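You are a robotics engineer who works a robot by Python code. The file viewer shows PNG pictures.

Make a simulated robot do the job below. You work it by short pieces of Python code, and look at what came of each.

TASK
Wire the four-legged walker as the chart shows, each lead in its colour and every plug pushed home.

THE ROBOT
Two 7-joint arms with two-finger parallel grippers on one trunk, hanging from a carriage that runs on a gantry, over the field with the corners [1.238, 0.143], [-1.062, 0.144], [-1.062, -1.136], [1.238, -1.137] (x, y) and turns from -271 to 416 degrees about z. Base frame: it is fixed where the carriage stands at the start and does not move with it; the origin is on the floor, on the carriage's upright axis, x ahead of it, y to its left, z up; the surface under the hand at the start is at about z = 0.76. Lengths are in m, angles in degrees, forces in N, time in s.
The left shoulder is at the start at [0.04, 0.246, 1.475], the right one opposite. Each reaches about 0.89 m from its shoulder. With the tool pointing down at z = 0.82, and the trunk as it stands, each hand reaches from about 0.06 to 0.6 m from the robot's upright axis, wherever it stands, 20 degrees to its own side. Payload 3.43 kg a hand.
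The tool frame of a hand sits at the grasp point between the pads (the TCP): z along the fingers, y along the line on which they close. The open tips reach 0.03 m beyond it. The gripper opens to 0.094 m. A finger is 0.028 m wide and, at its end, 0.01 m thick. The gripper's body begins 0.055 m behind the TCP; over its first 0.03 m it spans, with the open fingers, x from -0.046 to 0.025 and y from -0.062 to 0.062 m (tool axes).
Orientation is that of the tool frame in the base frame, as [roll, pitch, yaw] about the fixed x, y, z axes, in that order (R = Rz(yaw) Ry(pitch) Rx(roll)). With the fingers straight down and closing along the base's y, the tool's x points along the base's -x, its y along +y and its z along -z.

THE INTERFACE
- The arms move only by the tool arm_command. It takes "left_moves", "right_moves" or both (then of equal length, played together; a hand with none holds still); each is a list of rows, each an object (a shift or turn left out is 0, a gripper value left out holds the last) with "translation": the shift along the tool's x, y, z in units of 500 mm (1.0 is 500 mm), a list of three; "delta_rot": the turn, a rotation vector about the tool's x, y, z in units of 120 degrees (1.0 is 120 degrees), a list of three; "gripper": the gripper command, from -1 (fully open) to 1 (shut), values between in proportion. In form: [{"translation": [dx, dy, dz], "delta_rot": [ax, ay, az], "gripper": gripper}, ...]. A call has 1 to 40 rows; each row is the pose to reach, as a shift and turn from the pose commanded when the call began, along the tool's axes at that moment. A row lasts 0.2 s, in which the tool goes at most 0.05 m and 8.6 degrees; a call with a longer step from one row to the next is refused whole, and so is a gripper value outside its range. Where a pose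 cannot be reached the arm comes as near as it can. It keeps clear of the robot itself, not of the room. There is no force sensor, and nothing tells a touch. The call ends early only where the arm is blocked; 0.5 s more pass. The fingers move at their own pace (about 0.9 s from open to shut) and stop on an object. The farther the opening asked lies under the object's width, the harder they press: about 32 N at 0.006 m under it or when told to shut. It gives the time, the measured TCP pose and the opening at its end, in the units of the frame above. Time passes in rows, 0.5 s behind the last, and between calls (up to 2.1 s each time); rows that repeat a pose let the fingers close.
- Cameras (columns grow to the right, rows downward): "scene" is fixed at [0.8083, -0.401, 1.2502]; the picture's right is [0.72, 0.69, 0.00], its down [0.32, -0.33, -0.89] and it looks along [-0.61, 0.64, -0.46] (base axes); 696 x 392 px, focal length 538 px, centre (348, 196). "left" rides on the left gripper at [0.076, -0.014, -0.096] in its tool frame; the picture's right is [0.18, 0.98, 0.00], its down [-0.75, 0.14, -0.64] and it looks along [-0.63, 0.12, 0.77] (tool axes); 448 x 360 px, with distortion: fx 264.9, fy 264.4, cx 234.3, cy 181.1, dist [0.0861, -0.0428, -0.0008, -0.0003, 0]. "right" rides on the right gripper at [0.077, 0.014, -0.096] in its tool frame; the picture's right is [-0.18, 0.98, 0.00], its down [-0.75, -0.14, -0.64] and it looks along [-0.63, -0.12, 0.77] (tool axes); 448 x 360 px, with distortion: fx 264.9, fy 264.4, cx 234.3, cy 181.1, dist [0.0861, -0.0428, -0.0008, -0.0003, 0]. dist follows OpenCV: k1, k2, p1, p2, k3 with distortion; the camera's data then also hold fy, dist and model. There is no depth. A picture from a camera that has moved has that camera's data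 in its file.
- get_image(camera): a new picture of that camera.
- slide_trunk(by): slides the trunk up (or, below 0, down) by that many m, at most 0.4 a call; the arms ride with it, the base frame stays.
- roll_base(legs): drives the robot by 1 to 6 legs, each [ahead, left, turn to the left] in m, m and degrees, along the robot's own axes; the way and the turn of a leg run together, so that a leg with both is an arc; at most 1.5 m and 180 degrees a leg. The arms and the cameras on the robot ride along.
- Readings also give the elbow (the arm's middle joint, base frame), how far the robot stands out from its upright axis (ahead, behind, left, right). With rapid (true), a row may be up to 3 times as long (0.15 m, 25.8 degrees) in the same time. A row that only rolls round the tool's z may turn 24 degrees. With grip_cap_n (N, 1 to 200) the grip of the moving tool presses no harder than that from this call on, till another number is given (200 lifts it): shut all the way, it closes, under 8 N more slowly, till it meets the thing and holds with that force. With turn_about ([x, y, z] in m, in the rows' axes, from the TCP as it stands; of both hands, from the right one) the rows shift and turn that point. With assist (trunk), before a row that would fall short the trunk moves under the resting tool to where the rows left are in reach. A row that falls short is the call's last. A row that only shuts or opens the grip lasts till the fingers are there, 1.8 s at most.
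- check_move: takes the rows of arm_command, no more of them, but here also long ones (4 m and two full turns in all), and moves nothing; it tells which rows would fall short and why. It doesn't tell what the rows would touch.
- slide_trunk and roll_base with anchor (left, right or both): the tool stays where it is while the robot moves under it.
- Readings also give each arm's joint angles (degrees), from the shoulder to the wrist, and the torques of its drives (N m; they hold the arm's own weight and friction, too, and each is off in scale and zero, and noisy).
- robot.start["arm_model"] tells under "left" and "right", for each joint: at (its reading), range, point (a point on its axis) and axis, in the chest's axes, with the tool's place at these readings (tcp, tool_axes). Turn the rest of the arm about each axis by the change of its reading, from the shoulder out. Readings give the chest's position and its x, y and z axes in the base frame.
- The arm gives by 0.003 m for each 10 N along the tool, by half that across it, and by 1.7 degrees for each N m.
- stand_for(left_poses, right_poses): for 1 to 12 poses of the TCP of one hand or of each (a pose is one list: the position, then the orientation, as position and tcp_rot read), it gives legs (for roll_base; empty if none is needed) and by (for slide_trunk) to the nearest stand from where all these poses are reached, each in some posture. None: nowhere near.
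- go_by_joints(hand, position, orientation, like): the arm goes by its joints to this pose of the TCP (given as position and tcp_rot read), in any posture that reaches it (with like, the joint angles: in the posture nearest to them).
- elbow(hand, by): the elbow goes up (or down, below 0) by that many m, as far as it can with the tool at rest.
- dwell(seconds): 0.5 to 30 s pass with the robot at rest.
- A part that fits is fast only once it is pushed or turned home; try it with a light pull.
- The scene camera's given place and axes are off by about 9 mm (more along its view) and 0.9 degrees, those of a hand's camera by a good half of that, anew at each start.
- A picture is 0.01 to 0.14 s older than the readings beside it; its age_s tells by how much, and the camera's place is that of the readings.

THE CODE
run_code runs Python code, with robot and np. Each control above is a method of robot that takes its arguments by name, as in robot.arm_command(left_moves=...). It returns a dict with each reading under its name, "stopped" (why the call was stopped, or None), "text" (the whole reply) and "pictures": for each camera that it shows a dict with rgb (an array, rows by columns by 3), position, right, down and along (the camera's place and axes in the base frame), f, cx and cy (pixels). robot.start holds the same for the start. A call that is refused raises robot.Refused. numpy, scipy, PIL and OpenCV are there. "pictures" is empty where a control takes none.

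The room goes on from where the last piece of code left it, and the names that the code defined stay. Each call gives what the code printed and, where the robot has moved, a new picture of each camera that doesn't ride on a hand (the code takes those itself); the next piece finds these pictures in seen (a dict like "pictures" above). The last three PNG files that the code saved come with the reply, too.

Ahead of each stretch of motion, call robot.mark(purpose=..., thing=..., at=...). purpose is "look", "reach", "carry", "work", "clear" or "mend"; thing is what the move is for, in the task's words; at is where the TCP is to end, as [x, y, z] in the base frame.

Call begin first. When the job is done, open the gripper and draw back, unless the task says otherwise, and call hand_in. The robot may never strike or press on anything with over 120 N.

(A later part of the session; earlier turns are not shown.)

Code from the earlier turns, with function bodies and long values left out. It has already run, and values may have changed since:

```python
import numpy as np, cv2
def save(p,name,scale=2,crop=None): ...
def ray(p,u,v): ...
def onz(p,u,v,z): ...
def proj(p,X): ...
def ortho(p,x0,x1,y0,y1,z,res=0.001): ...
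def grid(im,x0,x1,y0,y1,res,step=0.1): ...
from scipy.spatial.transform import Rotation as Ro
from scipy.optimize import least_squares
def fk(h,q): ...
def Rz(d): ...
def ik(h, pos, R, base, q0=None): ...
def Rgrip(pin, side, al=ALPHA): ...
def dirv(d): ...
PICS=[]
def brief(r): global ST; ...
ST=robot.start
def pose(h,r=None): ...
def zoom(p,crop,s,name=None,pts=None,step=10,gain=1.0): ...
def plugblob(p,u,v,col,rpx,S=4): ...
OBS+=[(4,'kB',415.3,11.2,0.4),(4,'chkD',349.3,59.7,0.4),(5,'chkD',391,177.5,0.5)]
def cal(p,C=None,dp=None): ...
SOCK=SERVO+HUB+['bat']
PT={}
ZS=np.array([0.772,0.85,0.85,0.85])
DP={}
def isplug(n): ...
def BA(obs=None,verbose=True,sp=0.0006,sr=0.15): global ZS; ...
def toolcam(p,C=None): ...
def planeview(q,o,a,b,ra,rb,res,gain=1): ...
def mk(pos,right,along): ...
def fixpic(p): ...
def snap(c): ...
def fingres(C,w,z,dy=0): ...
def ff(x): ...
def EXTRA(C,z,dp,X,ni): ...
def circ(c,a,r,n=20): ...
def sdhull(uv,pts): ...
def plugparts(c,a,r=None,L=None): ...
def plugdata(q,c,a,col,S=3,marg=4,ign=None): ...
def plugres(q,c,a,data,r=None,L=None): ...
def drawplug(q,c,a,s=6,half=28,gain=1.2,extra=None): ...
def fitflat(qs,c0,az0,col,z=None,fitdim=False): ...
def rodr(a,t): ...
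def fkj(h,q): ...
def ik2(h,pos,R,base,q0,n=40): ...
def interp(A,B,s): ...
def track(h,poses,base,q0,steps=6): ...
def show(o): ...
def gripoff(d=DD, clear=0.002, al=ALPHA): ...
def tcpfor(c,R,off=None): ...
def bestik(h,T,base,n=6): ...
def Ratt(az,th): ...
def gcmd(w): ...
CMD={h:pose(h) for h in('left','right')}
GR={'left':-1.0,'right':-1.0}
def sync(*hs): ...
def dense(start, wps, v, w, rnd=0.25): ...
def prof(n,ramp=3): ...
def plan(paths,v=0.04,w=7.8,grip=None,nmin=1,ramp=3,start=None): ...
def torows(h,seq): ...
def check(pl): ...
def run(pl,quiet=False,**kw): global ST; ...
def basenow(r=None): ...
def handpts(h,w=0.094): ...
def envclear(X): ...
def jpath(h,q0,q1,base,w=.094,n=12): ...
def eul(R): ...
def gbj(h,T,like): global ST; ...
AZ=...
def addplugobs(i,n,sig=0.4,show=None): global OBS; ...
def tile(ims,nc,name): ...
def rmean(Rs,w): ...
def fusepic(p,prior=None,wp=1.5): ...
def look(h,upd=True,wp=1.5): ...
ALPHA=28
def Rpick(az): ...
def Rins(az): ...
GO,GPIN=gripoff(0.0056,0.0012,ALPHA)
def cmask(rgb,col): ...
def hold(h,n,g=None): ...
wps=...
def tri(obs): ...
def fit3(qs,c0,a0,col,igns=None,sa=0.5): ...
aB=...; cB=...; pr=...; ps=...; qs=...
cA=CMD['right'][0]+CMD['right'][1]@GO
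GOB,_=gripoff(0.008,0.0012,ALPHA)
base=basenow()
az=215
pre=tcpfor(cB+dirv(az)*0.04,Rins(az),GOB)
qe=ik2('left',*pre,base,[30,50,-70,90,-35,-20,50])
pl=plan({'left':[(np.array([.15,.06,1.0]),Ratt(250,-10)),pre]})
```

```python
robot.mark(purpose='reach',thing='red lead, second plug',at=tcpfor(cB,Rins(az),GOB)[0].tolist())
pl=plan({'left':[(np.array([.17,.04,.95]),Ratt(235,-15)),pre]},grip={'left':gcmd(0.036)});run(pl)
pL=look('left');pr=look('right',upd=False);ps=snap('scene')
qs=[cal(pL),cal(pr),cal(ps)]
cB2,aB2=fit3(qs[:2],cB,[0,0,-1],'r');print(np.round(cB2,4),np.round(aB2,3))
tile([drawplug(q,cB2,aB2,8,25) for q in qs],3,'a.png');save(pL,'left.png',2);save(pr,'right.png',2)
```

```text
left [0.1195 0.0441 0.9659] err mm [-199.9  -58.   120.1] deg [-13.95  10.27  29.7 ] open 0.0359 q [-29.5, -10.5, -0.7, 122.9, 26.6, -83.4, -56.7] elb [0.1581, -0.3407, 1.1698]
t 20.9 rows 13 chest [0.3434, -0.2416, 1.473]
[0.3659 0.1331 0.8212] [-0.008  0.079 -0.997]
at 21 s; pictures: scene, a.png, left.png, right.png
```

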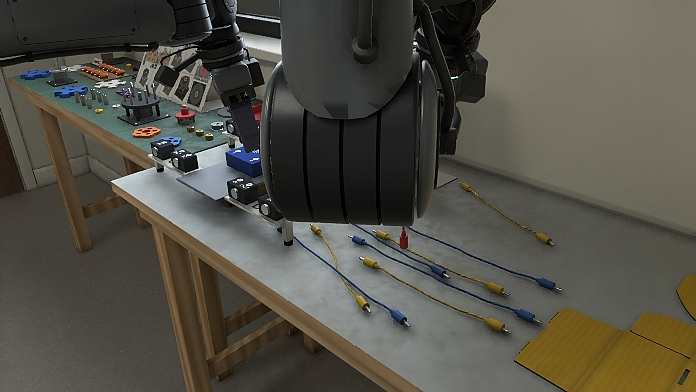

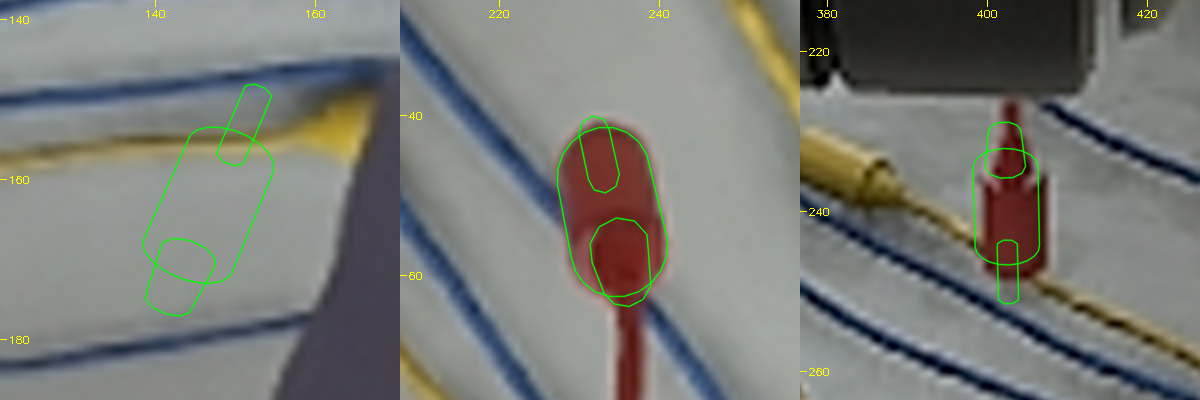

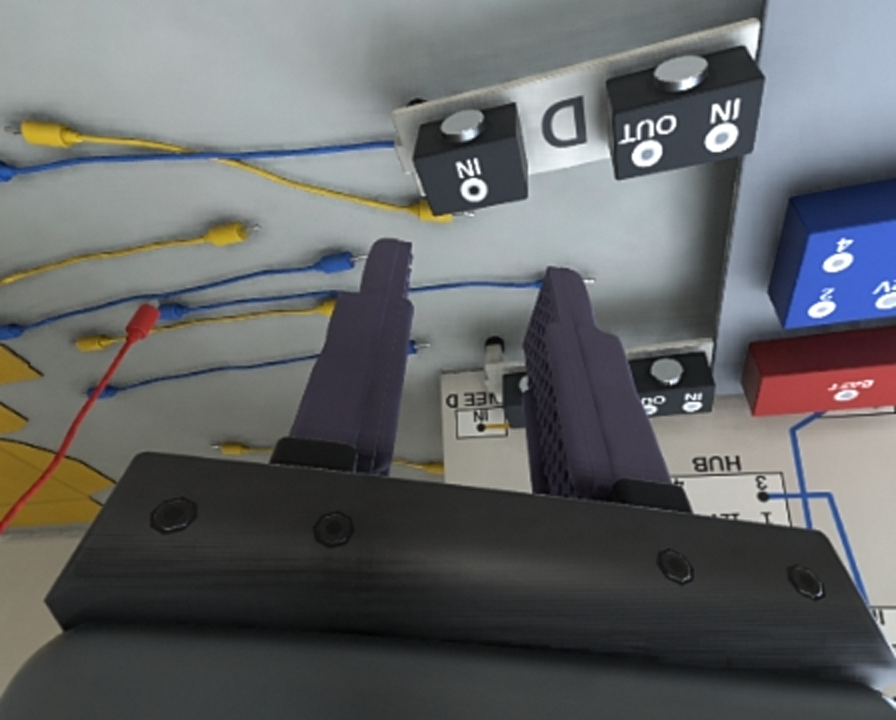

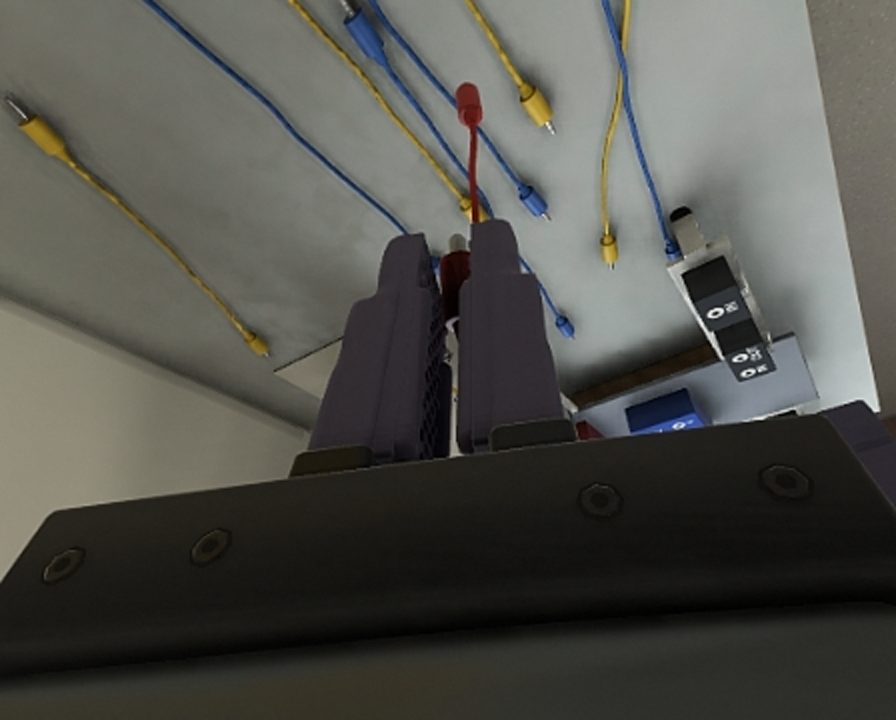

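```python
print(ST['text'])
fusepic(pL,None);CMD['left']=pL['poses']['left']
base=basenow()
qe=ik2('left',*pre,base,[30,50,-70,90,-35,-20,50]);print(qe[:3])
jpath('left',np.array(ST['left_joint angles']),qe[0],base,.036)
```

```text
t: 20.9
left_position: [0.1195, 0.0441, 0.9659]
left_tcp_rot: [-178.9, 10.9, -114.7]
left_opening: 0.0359
left_joint angles: [-29.5, -10.5, -0.7, 122.9, 26.6, -83.4, -56.7]
left_joint torques: [0.48, -2.0, -1.19, 8.64, -0.46, 0.01, 0.13]
left_elbow: [0.1581, -0.3407, 1.1698]
left hand out of reach, approached as far as the arm can: row 6 (row 6: the arm would meet the robot's body; short by 0.027 m and 5.0 degrees)
right_position: [0.4143, 0.1132, 1.0097]
right_tcp_rot: [-180.0, 15.2, -25.1]
right_opening: 0.0107
right_joint angles: [-3.3, 2.9, -37.3, 110.9, 67.5, -97.9, -94.0]
right_joint torques: [7.92, -3.52, 0.49, 7.87, -0.2, 0.09, 0.32]
right_elbow: [0.589, -0.1981, 1.1372]
left joints allow a turn about the tool's z of: [0.0, -270.0]
trunk travel left (down, up): [-0.708, 0.073]
robot x, y, heading: [0.3465, -0.2406, 89.9]
stands out: [0.403, 0.161, 0.313, 0.319]
chest position: [0.3434, -0.2416, 1.473]
chest axes: [[0.003, 1.0, 0.0001], [-1.0, 0.003, 0.0001], [0.0001, -0.0001, 1.0]]
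(array([ 16.98832666,  28.12328131, -70.17241982,  87.974866  ,
       -19.24402285, -37.39004197,  37.68934119]), np.float64(7.394184055627807e-13), np.float64(51.12328131020975))
   0.0 [0.118 0.044 0.963] z [ 0.1   0.16 -0.98]
   0.25 [0.224 0.149 0.982] z [ 0.14  0.4  -0.91]
   0.5 [0.326 0.179 0.981] z [ 0.27  0.51 -0.82]
   0.75 [0.372 0.151 0.932] z [ 0.39  0.45 -0.8 ]
   1.0 [0.319 0.102 0.846] z [ 0.38  0.27 -0.88]
{'table': np.float64(0.058), 'walker': np.float64(0.073), 'chart': np.float64(0.183), 'wall': np.float64(0.31), 'cam': np.float64(0.497)}
at 21 s; pictures: none, as the robot has not moved
```

```python
def run(pl,quiet=False,chk=True,**kw):
    global ST
    n=len(next(iter(pl.values())))
    if chk:
        r=robot.check_move(**{h+'_moves':torows(h,s if len(s)<=40 else s[::-2][::-1]) for h,s in pl.items()})
        if 'every row is in reach' not in r['text']:raise RuntimeError(r['text'])
    for a in range(0,n,40):
        r=robot.arm_command(**{h+'_moves':torows(h,s[a:a+40]) for h,s in pl.items()},**kw);ST=r
        for h,s in pl.items():
            CMD[h]=s[a:a+40][-1][:2]
            gs=[x[2] for x in s[a:a+40] if x[2] is not None]
            if gs:GR[h]=gs[-1]
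        if r['stopped'] or 'out of reach' in r['text']:
            sync(*pl.keys());raise RuntimeError(r['text'])
    if not quiet:
        for h in pl:
            p,R=pose(h);print(h,np.round(p,4),'err mm',np.round((p-CMD[h][0])*1000,1),'deg',np.round(Ro.from_matrix(R@CMD[h][1].T).as_rotvec(degrees=True),2),'open',r[h+'_opening'],'q',np.round(r[h+'_joint angles']).astype(int),'elb',np.round(r[h+'_elbow'],2))
        print('t',r['t'],'rows',n)
    return r
for tp in([.24,.04,.90],[.26,.05,.88]):
    mid=(np.array(tp),Rins(215));qe=ik2('left',*mid,base,[20,30,-70,90,-20,-40,40]);print(np.round(qe[0]),qe[2])
    jpath('left',np.array(ST['left_joint angles']),qe[0],base,.036)
```

```text
[  8.  46. -66. 110. -19. -40.  38.] 34.311434434233036
   0.0 [0.118 0.044 0.963] z [ 0.1   0.16 -0.98]
   0.25 [0.188 0.141 1.   ] z [ 0.09  0.43 -0.9 ]
   0.5 [0.266 0.163 1.01 ] z [ 0.22  0.56 -0.8 ]
   0.75 [0.296 0.119 0.97 ] z [ 0.37  0.49 -0.79]
   1.0 [0.24 0.04 0.9 ] z [ 0.38  0.27 -0.88]
{'table': np.float64(0.112), 'walker': np.float64(0.075), 'chart': np.float64(0.197), 'wall': np.float64(0.325), 'cam': np.float64(0.497)}
[  9.  41. -66. 104. -18. -40.  36.] 39.874222518736204
   0.0 [0.118 0.044 0.963] z [ 0.1   0.16 -0.98]
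   0.25 [0.196 0.14  0.993] z [ 0.1   0.42 -0.9 ]
   0.5 [0.277 0.163 0.998] z [ 0.23  0.54 -0.81]
   0.75 [0.312 0.123 0.955] z [ 0.37  0.48 -0.8 ]
   1.0 [0.26 0.05 0.88] z [ 0.38  0.27 -0.88]
{'table': np.float64(0.092), 'walker': np.float64(0.075), 'chart': np.float64(0.193), 'wall': np.float64(0.325), 'cam': np.float64(0.497)}
at 21 s; pictures: none, as the robot has not moved
```

```python
mid=(np.array([.24,.04,.90]),Rins(215));qe=ik2('left',*mid,base,[20,30,-70,90,-20,-40,40])
gbj('left',mid,qe[0])
pl=plan({'left':[pre]},v=0.035);run(pl)
pL=look('left');pr=look('right',upd=False);ps=snap('scene')
qs=[cal(pL),cal(pr),cal(ps)]
cB2,aB2=fit3(qs[:2],cB,[0,0,-1],'r');print(np.round(cB2,4),np.round(aB2,3))
tile([drawplug(q,cB2,aB2,8,25) for q in qs],3,'a.png');save(pL,'left.png',2);save(pr,'right.png',2)
```

```text
left [0.2393 0.0399 0.8996] err mm [-0.7 -0.1 -0.4] deg [-0.14 -0.1  -0.09] q [6.8, 45.6, -64.5, 109.2, -18.9, -39.5, 37.5] t 23.6 None [0.3435, -0.2415, 1.4737]
left [0.3189 0.1024 0.8483] err mm [-0.5  0.3  2.5] deg [-0.22 -0.15 -0.14] open 0.0359 q [ 14  28 -66  88 -20 -38  35] elb [-0.03 -0.11  1.18]
t 25.3 rows 7
[0.366  0.1328 0.8183] [ 0.005  0.046 -0.999]
at 25 s; pictures: scene, a.png, left.png, right.png
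```

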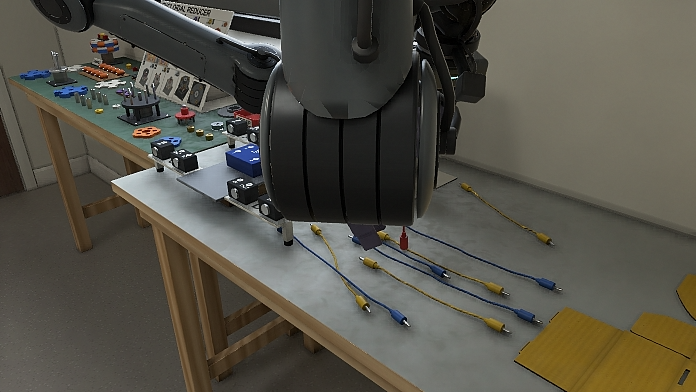

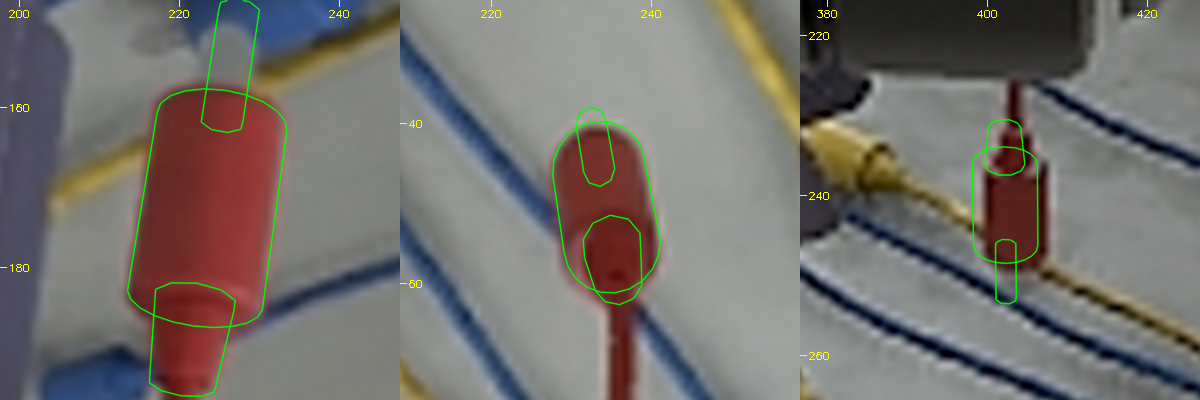

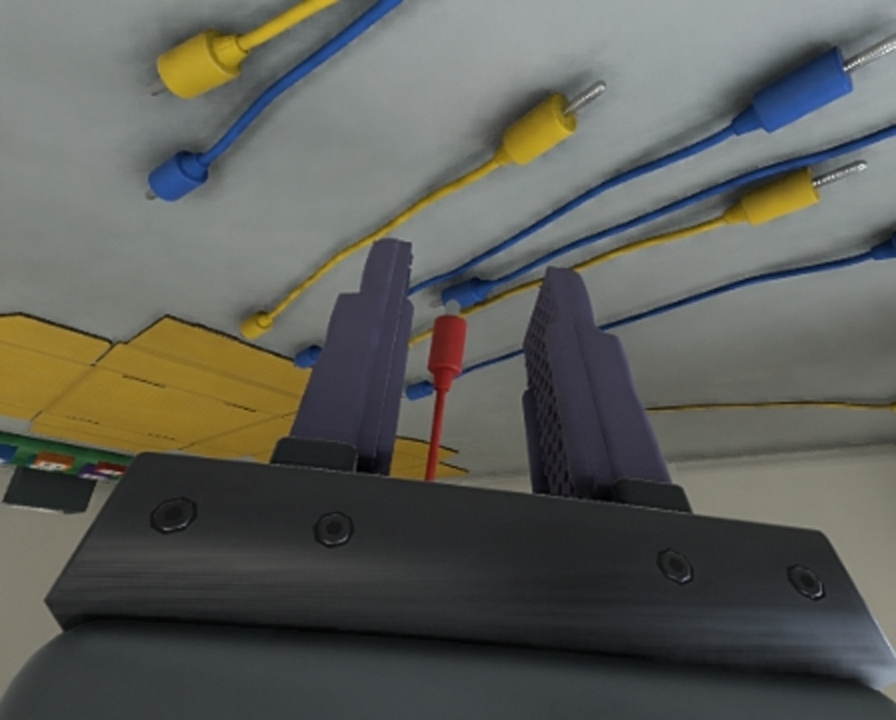

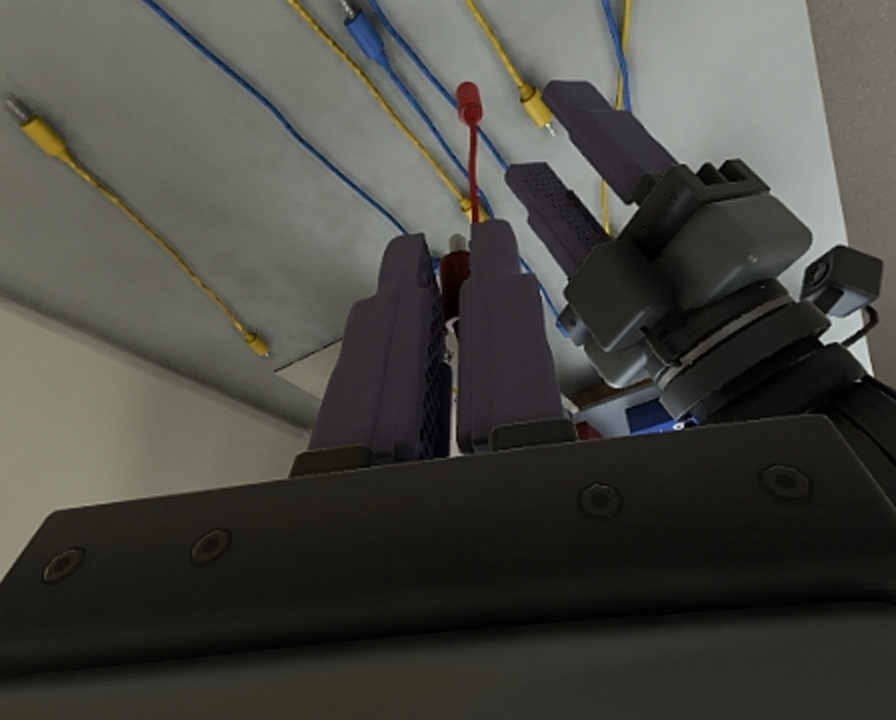

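```python
PT.setdefault('y2L',np.array([0.274,0.19,ZS[0]]))
def autoplugs(i,names,ims=None,maxres=0.16):
    global OBS
    q=cal(PICS[i],None,DP.get(i));H,W=q['rgb'].shape[:2]
    for n in names:
        X=PT[n];dep=(X-q['position'])@q['along']
        if dep<0.05:continue
        u,v=proj(q,X)[0];mg=0.014*q['f']/dep
        if not(mg<u<W-mg and mg<v<H-mg) or np.degrees(np.arccos(dep/np.linalg.norm(X-q['position'])))>50:continue
        d=plugdata(q,X,dirv(AZ[n]),n[0],marg=2)
        if len(d[1])==0 or d[1].mean()<0.25:continue
        c,a,dm=fitflat([q],X,AZ[n],n[0]);d=plugdata(q,c,dirv(a),n[0],marg=2.5);e=np.sqrt((plugres(q,c,dirv(a),d)**2).mean());uv=proj(q,c)[0]
        ok=e<maxres and np.linalg.norm(uv-[u,v])<4
        print(n,i,'res %.2f'%e,np.round(uv-[u,v],1),round(a,1),ok)
        if ok:OBS=[o for o in OBS if not(o[0]==i and o[1]==n)]+[(i,n,*uv,0.4)]
        if ims is not None and ok:ims.append(drawplug(q,c,dirv(a),4,24))
LEFTP=[n for n in AZ if n[0]!='r' and n in PT]
ims=[]
for i in(pL['id'],pr['id'],ps['id']):autoplugs(i,LEFTP,ims)
tile(ims,7,'a.png')
# socket ring fitter
def ringfit(q,X,search=0.004,hole=0.0022,ro=0.0055):
    res=0.0002;n=int((ro+search+.002)/res);g=np.arange(-n,n+1)*res;A,B=np.meshgrid(g,g)
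    uv=proj(q,np.c_[X[0]+A.ravel(),X[1]+B.ravel(),np.full(A.size,X[2])]).astype(np.float32)
    if uv.min()<0 or uv[:,0].max()>q['rgb'].shape[1] or uv[:,1].max()>q['rgb'].shape[0]:return None
    im=cv2.remap(q['rgb'].min(2).astype(np.float32),uv[:,0].reshape(A.shape),uv[:,1].reshape(A.shape),cv2.INTER_CUBIC)
    m=int((ro+.0012)/res);t=np.arange(-m,m+1)*res;r=np.hypot(*np.meshgrid(t,t));tp=cv2.GaussianBlur(((r<ro)&(r>hole)).astype(np.float32),(0,0),1.5)
    cc=cv2.matchTemplate(im,tp,cv2.TM_CCOEFF_NORMED,mask=(r<ro+.0012).astype(np.float32));cc=np.nan_to_num(cc,nan=-1,posinf=-1,neginf=-1);j,i=np.unravel_index(cc.argmax(),cc.shape)
    if not(0<i<cc.shape[1]-1 and 0<j<cc.shape[0]-1):return None
    sub=lambda a,b,c:0.5*(a-c)/(a-2*b+c)
    dx=(i+sub(*cc[j,i-1:i+2])+m-n)*res;dy=(j+sub(*cc[j-1:j+2,i])+m-n)*res
    return np.array([X[0]+dx,X[1]+dy,X[2]]),cc.max()
def autosock(i,names=None,thr=0.72,verbose=True):
    global OBS
    q=cal(PICS[i],None,DP.get(i));out={}
    for n in names or SOCK:
        X=PT[n];v=X-q['position']
        if v@q['along']<0.6*np.linalg.norm(v):continue
        f=ringfit(q,X)
        if f is None or f[1]<thr:continue
        uv=proj(q,f[0])[0];OBS=[o for o in OBS if not(o[0]==i and o[1]==n)]+[(i,n,*uv,0.3)];out[n]=(np.round((f[0]-X)[:2]*1000,1).tolist(),round(float(f[1]),2))
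    if verbose:print(i,out)
    return out
print([(p['id'],p['cam']) for p in PICS])
autosock(3);autosock(4);autosock(18);autosock(pr['id'])
```

```text
b1R 21 res 0.20 [-0.9 -0. ] 7.6 False
y2L 21 res 0.13 [3.9 1. ] 179.5 False
b2R 21 res 0.26 [1.8 0.5] -7.1 False
b3L 21 res 0.12 [-1.1  3.6] 182.7 True
b3R 21 res 0.24 [-1.  -0.1] 10.1 False
y3L 21 res 0.13 [0.3 1.4] 181.6 True
y3R 21 res 0.09 [-0.1  0.1] 1.9 True
y4R 21 res 0.09 [6.4 2.1] -18.6 False
b4R 21 res 0.08 [2.8 0.9] -10.0 True
y1L 22 res 0.08 [2.1 0.2] 159.2 True
y1R 22 res 0.07 [3.1 1.2] -19.5 True
b2R 22 res 0.11 [0.5 4. ] -5.1 True
y3L 22 res 0.15 [0.2 1.2] 181.0 True
y1L 23 res 0.17 [-0.2  0.3] 158.4 False
y1R 23 res 0.17 [0.1 0.3] -20.3 False
b1R 23 res 0.12 [0.5 0.6] 3.2 True
y2L 23 res 0.29 [1.3 0. ] 175.4 False
y2R 23 res 0.15 [1.  0.7] -0.1 True
b2R 23 res 0.30 [-0.7 -0.7] -9.8 False
b3R 23 res 0.14 [0.6 0.8] 3.0 True
y3L 23 res 0.21 [0.1 0.4] 182.2 False
y3R 23 res 0.12 [1.1 0.9] 1.4 True
y4L 23 res 0.28 [0.2 0.6] 161.6 False
y4R 23 res 0.33 [-0.  -0.7] -19.1 False
b4R 23 res 0.21 [ 0.1 -0.4] -11.2 False
[(0, 'scene'), (1, 'left'), (2, 'right'), (3, 'left'), (4, 'right'), (5, 'scene'), (6, 'right'), (7, 'scene'), (8, 'right'), (9, 'right'), (10, 'right'), (11, 'scene'), (12, 'right'), (13, 'scene'), (14, 'right'), (15, 'scene'), (16, 'right'), (17, 'scene'), (18, 'left'), (19, 'right'), (20, 'scene'), (21, 'left'), (22, 'right'), (23, 'scene')]
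3 {'Ao': ([0.3, -0.2], 0.83), 'Ai': ([-0.1, 0.1], 0.88), 'Bi': ([0.3, 0.1], 0.89), 'Bo': ([0.0, 0.3], 0.86), 'kC': ([0.2, 0.1], 0.93), 'Co': ([-0.1, 0.0], 0.93), 'Ci': ([0.3, 0.0], 0.93), 'Di': ([0.1, -0.1], 0.9), 'Do': ([0.1, -0.0], 0.9), 'kD': ([-0.0, -0.2], 0.88), 'h1': ([0.2, 0.2], 0.92), 'h2': ([0.3, -0.1], 0.93), 'h3': ([0.1, -0.2], 0.94), 'h4': ([0.1, -0.0], 0.94), 'v12': ([0.1, 0.2], 0.86), 'bat': ([0.1, 0.3], 0.88)}
4 {}
18 {'Bi': ([-0.2, 1.9], 0.85), 'Di': ([0.1, 0.5], 0.88), 'Do': ([0.2, 0.5], 0.9), 'kD': ([0.5, 0.3], 0.87), 'h2': ([-0.2, 1.0], 0.88), 'h4': ([-0.3, 0.9], 0.89), 'bat': ([-0.4, 1.2], 0.87)}
22 {}
at 25 s; pictures: a.png
```

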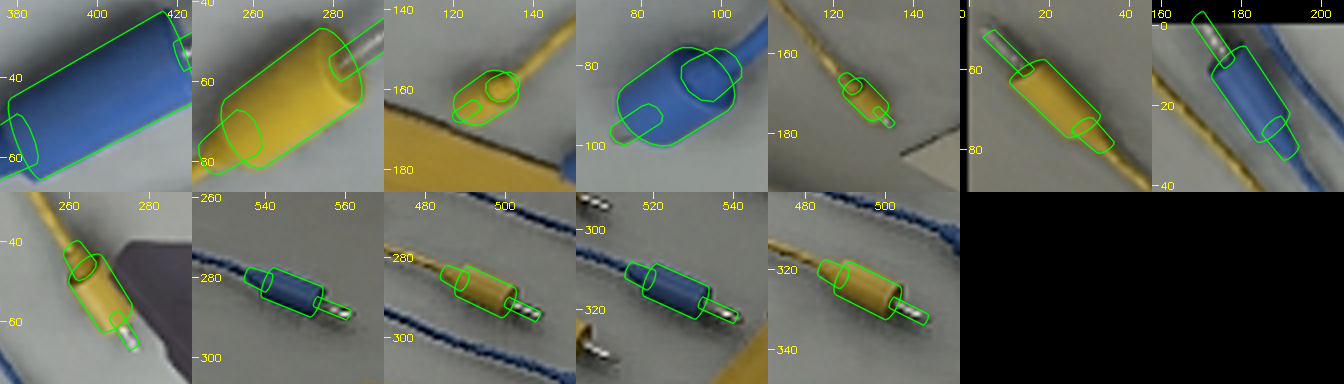

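```python
OBS=[o for o in OBS if not(o[0]==5 and isplug(o[1])) and not(o[0]==1 and o[1] in('b2R','y3L')) and not(o[0]==3 and o[1]=='y4L')]
def forceplug(i,n,c0=None,sig=0.4):
    global OBS
    q=cal(PICS[i],None,DP.get(i));c,a,dm=fitflat([q],PT[n] if c0 is None else c0,AZ[n],n[0]);uv=proj(q,c)[0];OBS=[o for o in OBS if not(o[0]==i and o[1]==n)]+[(i,n,*uv,sig)];return c,a
for n in('y2L','y4R'):forceplug(21,n)
for n in('y1L','y1R','b1L','b2L','y3L','b3L','y4L','b4R','y2L'):forceplug(5,n,sig=0.5)
for n in('y4L','b3L','b2L'):forceplug(22,n,sig=0.5)
OBS+=[(22,'kD',357.7,155.8,0.5),(22,'Do',369.7,178.5,0.7)][:0]
qs=[cal(PICS[i]) for i in(21,22,23)]
PT['rB']=cB2.copy()
for i in(21,22,23):
    q=cal(PICS[i]);c,a=fit3([q],cB2,[0,0,-1],'r',sa=0.02);OBS.append((i,'rB',*proj(q,c)[0],0.4))
BA(sp=0.0005,sr=0.1)
print({i:np.round(np.r_[DP[i][:3]*1000,np.degrees(DP[i][3:])],2).tolist() for i in DP})
print(PT['rB'])
```

```text
scene [-9.6  1.5  9.4] [ 0.34 -1.56  0.4 ] sd [2.3 2.2 1.7] [0.13 0.13 0.09]
left [-0.8 -3.6 -4.9] [-0.14  0.01 -0.1 ] sd [0.4 0.4 0.4] [0.13 0.13 0.1 ]
right [2.6 2.9 2.8] [0.02 0.08 0.15] sd [0.4 0.3 0.4] [0.1  0.11 0.09]
z [0.7647 0.8322 0.8327 0.833 ] [0.0007 0.0008 0.0009 0.0012]
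{1: 0.13, 2: 0.11, 3: 0.05, 4: 0.19, 5: 1.11, 6: 0.13, 8: 0.24, 18: 0.06, 21: 0.09, 22: 4.17, 23: 0.32}
  big 5 b2L [2.8 1. ]
  big 5 y4L [5.2 5.6]
  big 22 y4L [1.5 2.7]
  big 22 b3L [ 9.4 13.1]
  big 22 b2L [2.2 1.9]
{1: [-0.1, 0.39, -0.01, 0.06, 0.01, 0.11], 2: [-0.28, 0.11, 0.04, 0.04, 0.06, 0.04], 3: [0.36, 0.31, 0.16, 0.03, -0.09, 0.01], 4: [-0.19, 0.04, -0.22, -0.02, 0.05, -0.01], 6: [-0.43, -0.29, -0.29, -0.05, 0.02, 0.04], 8: [-0.03, -0.38, -0.06, 0.01, -0.0, 0.04], 18: [-0.03, 0.06, -0.3, -0.03, -0.02, -0.02], 21: [-0.11, 0.2, -0.11, 0.01, -0.02, 0.01], 22: [1.41, -0.45, 1.23, -0.03, 0.06, -0.11]}
[0.36632301 0.13333233 0.81764053]
at 25 s; pictures: none, as the robot has not moved
```

```python
OBS=[o for o in OBS if (o[0],o[1]) not in[(5,'b2L'),(5,'y4L'),(22,'y4L'),(22,'b3L'),(22,'b2L')]]
BA(sp=0.0007,sr=0.12);print(PT['rB'],np.round(DP[22]*1000,1),np.round(DP[21]*1000,1))
qs=[cal(PICS[i],None,DP.get(i)) for i in(21,22,23)]
cB2,aB2=fit3(qs,PT['rB'],[0,0,-1],'r');print(np.round(cB2,4),np.round(aB2,3))
CMD['left']=(PICS[21]['poses']['left'][0]+DP[21][:3],Ro.from_rotvec(DP[21][3:]).as_matrix()@PICS[21]['poses']['left'][1])
T=tcpfor(cB2,Rgrip(aB2,dirv(215),ALPHA),GOB)
pl=plan({'left':[T]},v=0.015,grip={'left':gcmd(0.026)},ramp=2);run(pl)
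pL=look('left');pr=look('right',upd=False);ps=snap('scene')
qs=[cal(pL),cal(pr,None,DP[22]),cal(ps)]
cB3,aB3=fit3(qs[:2],cB2,aB2,'r');print(np.round(cB3,4),np.round(aB3,3))
t,R=CMD['left'];print('in tool',np.round(R.T@(cB3-t),4),np.round(R.T@aB3,3),'want',GOB,GPIN)
tile([drawplug(q,cB3,aB3,8,30) for q in qs],3,'a.png')
```

```text
scene [-9.7 -0.   8. ] [ 0.29 -1.58  0.51] sd [2.3 2.2 1.8] [0.12 0.13 0.09]
left [-0.9 -3.6 -5.3] [-0.17  0.04 -0.05] sd [0.4 0.4 0.4] [0.15 0.14 0.11]
right [2.9 3.1 3.4] [ 0.15 -0.    0.05] sd [0.4 0.3 0.4] [0.11 0.12 0.1 ]
z [0.7649 0.8336 0.8341 0.8343] [0.0008 0.0008 0.0009 0.0012]
{1: 0.11, 2: 0.11, 3: 0.04, 4: 0.15, 5: 0.15, 6: 0.08, 8: 0.2, 18: 0.05, 21: 0.06, 22: 0.15, 23: 0.09}
[0.36670466 0.13367558 0.81747081] [ 1.  -0.2  0.2  0.7 -1.3 -1.8] [-0.4  0.1 -0.  -0.  -0.5  0.4]
[0.3667 0.1337 0.8175] [ 0.01   0.048 -0.999]
left [0.3531 0.1215 0.8408] err mm [ 1.5 -0.6 -1.2] deg [ 0.03 -0.07 -0.1 ] open 0.0263 q [ 16  22 -68  82 -15 -37  31] elb [-0.   -0.1   1.17]
t 26.9 rows 5
[0.3677 0.1335 0.818 ] [ 0.017  0.043 -0.999]
in tool [-0.0054  0.0002  0.03  ] [ 0.467 -0.008  0.884] want [-0.00425038  0.          0.03070192] [0.46947156 0.         0.88294759]
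at 27 s; pictures: scene, a.png
```

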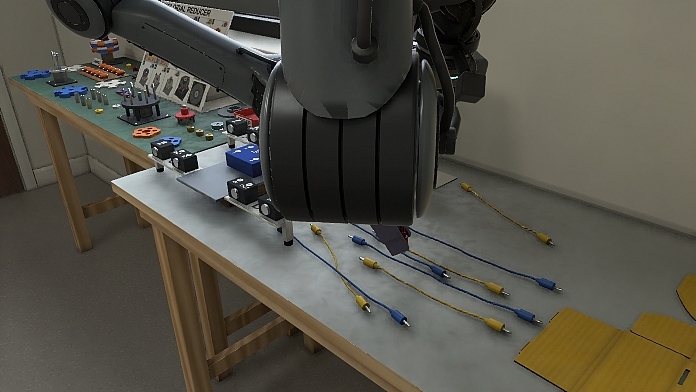

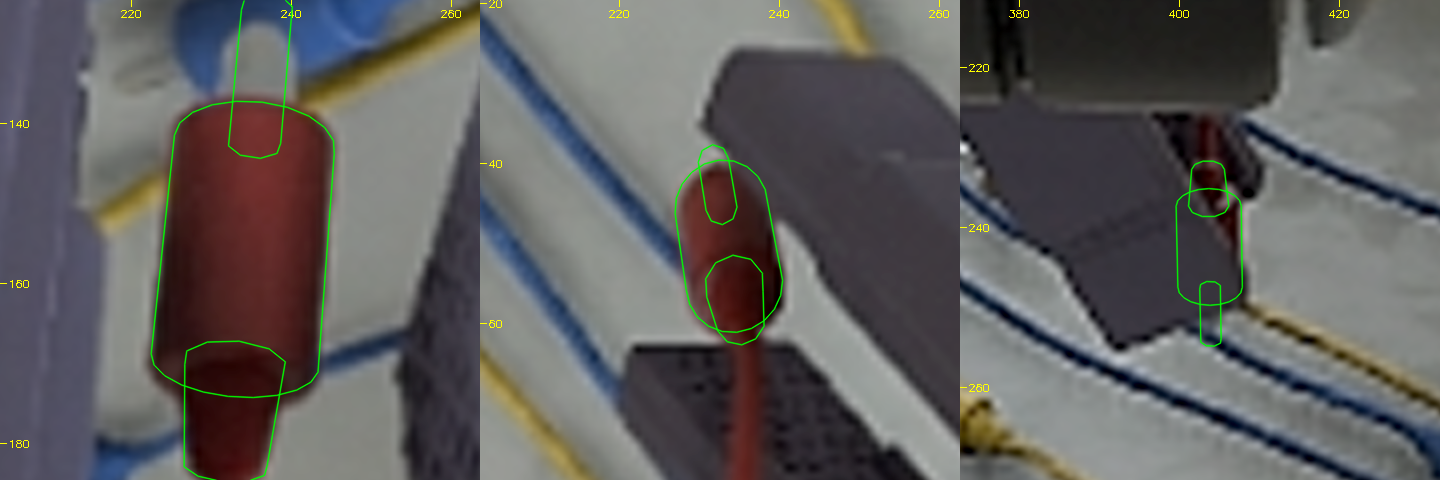

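```python
T=tcpfor(cB3,CMD['left'][1],GOB);T=(CMD['left'][0]+(T[0]-CMD['left'][0])*0.8,T[1])
run({'left':[(T[0],T[1],None),(T[0],T[1],1.0)]})
HOLD={'right':(GO.copy(),GPIN.copy()),'left':(T[1].T@(cB3-T[0])*[1,0,1],GPIN.copy())};print(HOLD)
pL=look('left');pr=look('right',upd=False);ps=snap('scene')
qs=[cal(pL),cal(pr,None,DP[22]),cal(ps)];t,R=CMD['left']
tile([drawplug(q,t+R@HOLD['left'][0],R@HOLD['left'][1],8,30,gain=1.5) for q in qs],3,'a.png')
```

```text
left [0.351  0.1234 0.842 ] err mm [-1.4  1.6 -0.1] deg [-0.   -0.03 -0.03] open 0.011 q [ 16  22 -68  82 -15 -37  31] elb [-0.   -0.1   1.17]
t 27.8 rows 2
{'right': (array([-0.00636946,  0.        ,  0.03182865]), array([0.46947156, 0.        , 0.88294759])), 'left': (array([-0.00447296,  0.        ,  0.03056045]), array([0.46947156, 0.        , 0.88294759]))}
at 28 s; pictures: scene, a.png
```

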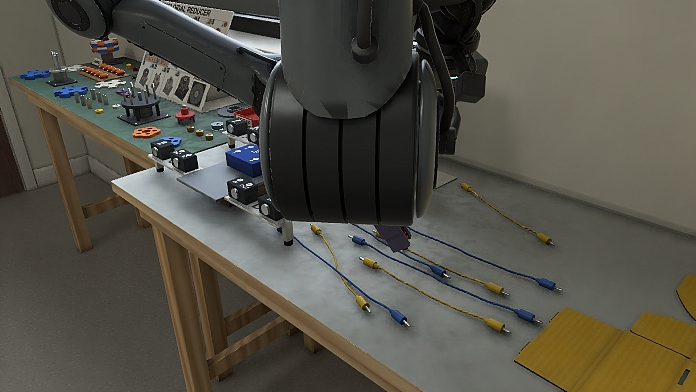

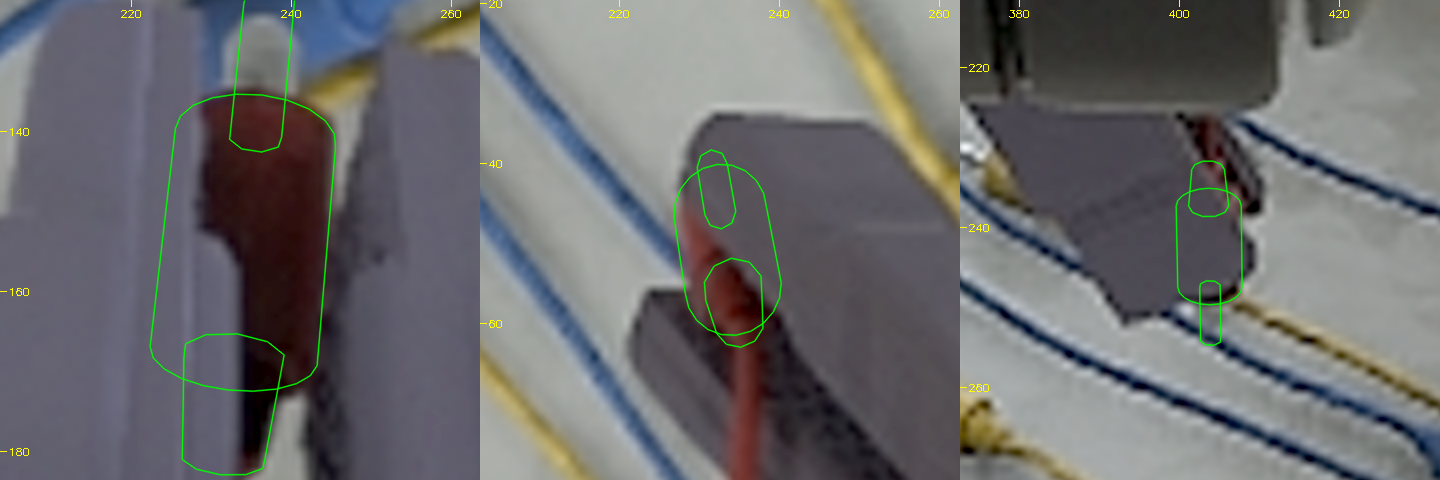

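```python
def held(h,c,R): return tcpfor(c,R,HOLD[h][0])
def plugnow(h): return CMD[h][0]+CMD[h][1]@HOLD[h][0]
def maxsep(pl):
    S={h:(np.array([p+R@HOLD[h][0] for p,R,_ in pl[h]]) if h in pl else plugnow(h)[None]) for h in('left','right')}
    return np.round(np.linalg.norm(S['left']-S['right'],axis=1),3)
base=basenow()
WL=[held('left',[.33,.15,.88],Rins(210)),held('left',[.303,.188,.90],Rins(205))]
for WR in [[held('right',[.40,.19,.95],Ratt(-50,-12)),held('right',[.373,.258,.90],Rins(-60))],
           [held('right',[.42,.18,.95],Ratt(-60,-8)),held('right',[.39,.24,.92],Ratt(-75,-22)),held('right',[.373,.258,.90],Rins(-60))],
           [held('right',[.39,.258,.90],Rins(-75))]]:
    pl=plan({'left':WL,'right':WR});print(maxsep(pl));check(pl);show(track('right',WR,base,ST['right_joint angles']))
```

```text
[0.163 0.151 0.134 0.117 0.104 0.096 0.096 0.098 0.099]
every row is in reach
    [ -1  -4 -28  99  37 -89 -49] err 0.000 marg 19 end 19 elb [ 0.55 -0.18  1.14]
    [  3   2 -25  87 -10 -60   6] err 0.000 marg 13 end 25 elb [ 0.59 -0.16  1.14]
[0.164 0.157 0.145 0.133 0.125 0.118 0.111 0.107 0.104 0.101 0.099 0.099]
every row is in reach
    [  1   2 -33 100  38 -93 -35] err 0.000 marg 19 end 21 elb [ 0.58 -0.17  1.13]
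    [  1   0 -30  92  16 -71  -1] err 0.000 marg 19 end 22 elb [ 0.57 -0.17  1.14]
    [  8   9 -33  86 -19 -58  23] err 0.000 marg 23 end 32 elb [ 0.63 -0.13  1.14]
[0.163 0.15  0.131 0.112 0.101 0.097 0.1   0.105 0.11  0.112]
every row is in reach
    [  2   2 -30  88  10 -61   6] err 0.000 marg 9 end 24 elb [ 0.59 -0.17  1.13]
at 28 s; pictures: scene
```

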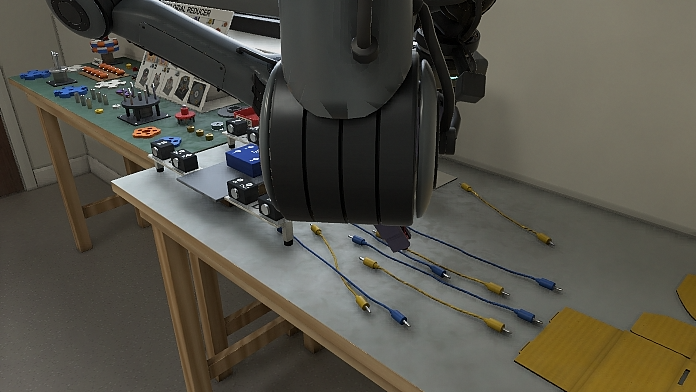

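```python
def leg(b1,hd1):
    b=basenow();th=np.radians(hd1-b[3]);D=(Rz(b[3]).T@np.array([b1[0]-b[0],b1[1]-b[1],0]))[:2]
    V=np.eye(2) if abs(th)<1e-4 else np.array([[np.sin(th),-(1-np.cos(th))],[1-np.cos(th),np.sin(th)]])/th
    a=np.linalg.solve(V,D);return [float(a[0]),float(a[1]),float(np.degrees(th))]
def sweep(lg,n=10):
    b=basenow();res={}
    for s in np.linspace(0,1,n+1):
        th=np.radians(lg[2])*s;V=np.eye(2) if abs(th)<1e-4 else np.array([[np.sin(th),-(1-np.cos(th))],[1-np.cos(th),np.sin(th)]])/th
        d=Rz(b[3])@np.r_[V@np.array(lg[:2])*s,0];Rr=Rz(np.degrees(th));o=np.array([b[0],b[1],0])
        for h in('left','right'):
            t,R=CMD[h];X=handpts(h,ST[h+'_opening'])@R.T+t;e=envclear((X-o)@Rr.T+o+d)
            e['cam']=envclear((np.array(ST[h+'_elbow'])-o)@Rr.T+o+d)['cam']-.06
            for k in e:res[k]=min(res.get(k,9),round(float(e[k]),3))
    return res
def roll(legs,**kw):
    global ST
    r=robot.roll_base(legs=legs,**kw);ST=r;sync();print('base',np.round(basenow(),4),r['stopped'],'t',r['t'])
    if r['stopped']:raise RuntimeError(r['text'])
def basefor(p,target,dh):
    b=basenow();o=np.array([b[0],b[1],0]);v=Rz(dh)@(np.array(p)-o);return (np.array(target)-v)[:2],b[3]+dh
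robot.mark(purpose='carry',thing='red lead to BATT and 12V',at=held('right',PT['bat']+[0,0,.009],Rins(-40))[0].tolist())
WR=[held('right',[.42,.18,.95],Ratt(-60,-8)),held('right',[.39,.24,.92],Ratt(-75,-22)),held('right',[.373,.258,.89],Rins(-60))]
WL=[held('left',[.33,.15,.88],Rins(210)),held('left',[.303,.188,.89],Rins(205))]
run(plan({'left':WL,'right':WR}))
b1,hd=basefor(plugnow('right'),PT['bat'],20);lg=leg(b1,hd);sw=sweep(lg);print(b1,hd,lg,sw)
assert min(sw.values())>0.02
roll([lg])
pr=look('right',wp=0);pL=look('left',wp=0);save(pL,'left.png',2);save(pr,'right.png',2)
print(plugnow('right'),plugnow('left'))
```

```text
left [0.2879 0.1808 0.9149] err mm [1.5 0.5 0. ] deg [0.2  0.2  0.34] open 0.011 q [ 25  30 -58  88 -44 -33  39] elb [-0.05 -0.06  1.2 ]
right [0.3827 0.2383 0.9151] err mm [-0.6 -1.9 -0. ] deg [-0.13 -0.18 -0.05] open 0.0107 q [ -1  -6 -18  85   0 -59 -13] elb [ 0.55 -0.18  1.14]
t 32.0 rows 12
[ 0.08706627 -0.21073106] 109.82811317711999 [0.07456534633939303, 0.24866178586492665, 20.0] {'table': 0.127, 'walker': 0.051, 'chart': 0.065, 'wall': 0.231, 'cam': 0.203}
base [ 7.810000e-02 -2.097000e-01  1.474100e+00  1.092014e+02] None t 34.4
[-0.06023339  0.27185698  0.8909051 ] [-0.10238928  0.18256596  0.88970732]
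at 34 s; pictures: scene, left.png, right.png
```

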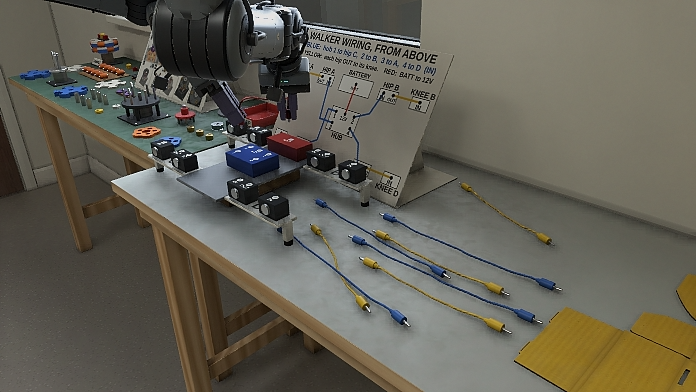

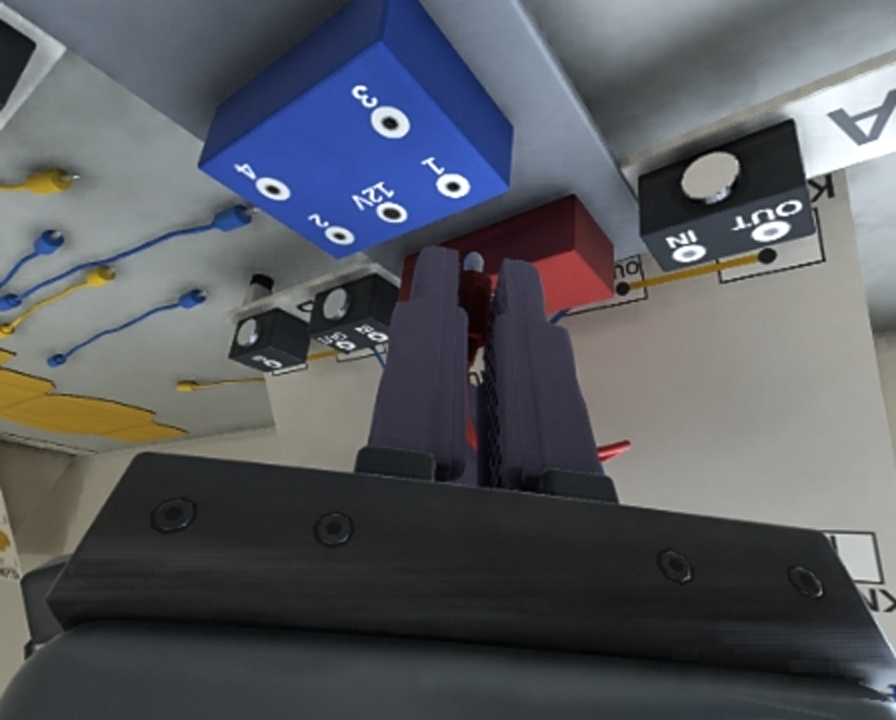

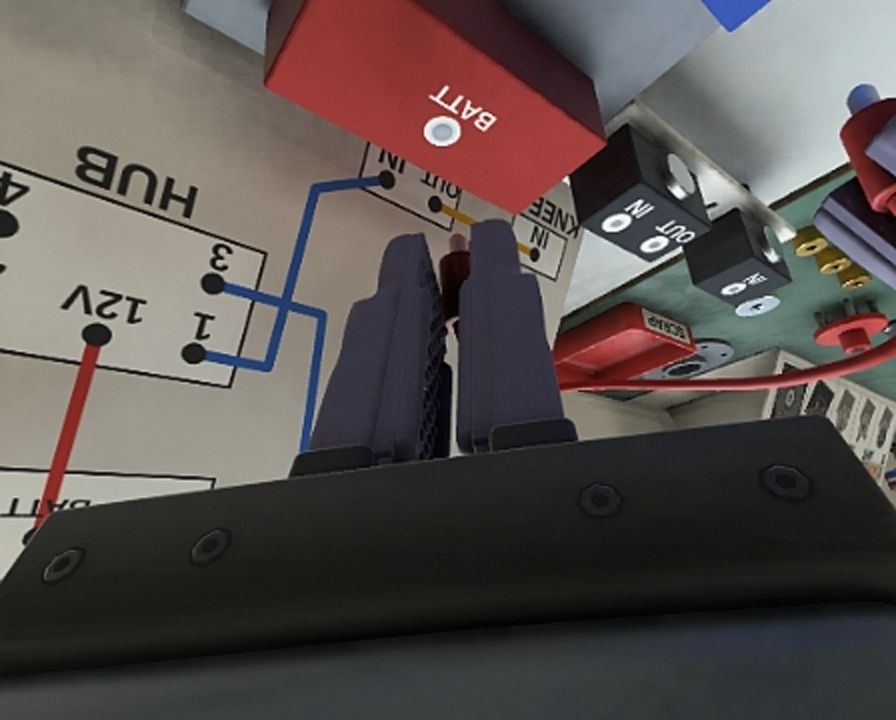

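```python
ps=snap('scene')
autosock(pr['id']);autosock(pL['id'])
BA(sp=0.0007,sr=0.12)
for n in SOCK:print(n,np.round(PT[n],4),end='; ')
print();print(np.round(DP[pr['id']]*1000,1),np.round(DP[pL['id']]*1000,1))
def adopt(p):
    h=p['cam'];d=DP.get(p['id'],np.zeros(6));CMD[h]=(p['poses'][h][0]+d[:3],Ro.from_rotvec(d[3:]).as_matrix()@p['poses'][h][1])
adopt(pr);adopt(pL)
C=lambda p:cal(p,None,DP.get(p['id']))
def ringpts(X,r): t=np.linspace(0,2*np.pi,24);return X+r*np.c_[np.cos(t),np.sin(t),0*t]
PIN=0.0095
tile([drawplug(C(pr),plugnow('right'),CMD['right'][1]@HOLD['right'][1],8,30,gain=1.5),drawplug(C(pr),plugnow('left'),CMD['left'][1]@HOLD['left'][1],8,30,gain=1.5),drawplug(C(ps),plugnow('right'),CMD['right'][1]@HOLD['right'][1],8,30,gain=1.5,extra=[ringpts(PT['bat'],.0055)])],3,'a.png')
```

```text
30 {'kA': ([-3.1, 1.6], 0.89), 'Ao': ([-1.7, 2.2], 0.91), 'Ai': ([-1.6, 1.9], 0.91), 'bat': ([-1.5, 2.6], 0.79)}
31 {'Ao': ([0.4, 1.8], 0.92), 'Ai': ([0.7, 1.3], 0.93), 'Bi': ([0.9, 1.2], 0.84), 'Bo': ([1.0, 1.4], 0.83), 'h1': ([0.1, 1.7], 0.87), 'h2': ([0.1, 1.2], 0.88), 'h3': ([0.1, 1.5], 0.87), 'h4': ([0.1, 1.4], 0.88)}
scene [-10.3  -0.    8.2] [ 0.31 -1.54  0.56] sd [2.1 2.  1.7] [0.12 0.12 0.09]
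left [-0.9 -3.7 -5.4] [-0.22  0.04  0.01] sd [0.4 0.4 0.4] [0.12 0.12 0.09]
right [3.  3.1 3.3] [ 0.14 -0.04  0.09] sd [0.4 0.3 0.4] [0.11 0.11 0.09]
z [0.7651 0.834  0.8342 0.8345] [0.0007 0.0006 0.0006 0.001 ]
{1: 0.11, 2: 0.11, 3: 0.08, 4: 0.15, 5: 0.16, 6: 0.08, 8: 0.19, 18: 0.08, 21: 0.05, 22: 0.15, 23: 0.08, 30: 0.06, 31: 0.04}
kA [-0.2449  0.2671  0.834 ]; Ao [-0.172   0.2673  0.8339]; Ai [-0.144   0.2674  0.834 ]; Bi [0.0318 0.2675 0.834 ]; Bo [0.0598 0.2674 0.834 ]; kB [0.1344 0.2665 0.834 ]; kC [-0.2462  0.0775  0.834 ]; Co [-0.1723  0.0775  0.834 ]; Ci [-0.1443  0.0775  0.834 ]; Di [0.0315 0.0775 0.8339]; Do [0.0595 0.0774 0.8339]; kD [0.1334 0.0774 0.8339]; h1 [-0.0863  0.1872  0.8342]; h2 [-0.0264  0.1873  0.8342]; h3 [-0.0863  0.1554  0.8342]; h4 [-0.0264  0.1554  0.8342]; v12 [-0.0563  0.187   0.8342]; bat [-0.0564  0.2702  0.8345]; 
[ 0.5 -0.5 -0.5 -0.4 -0.1 -0.2] [-0.3 -0.4  0.  -0.2  0.1  0.6]
at 34 s; pictures: a.png
```

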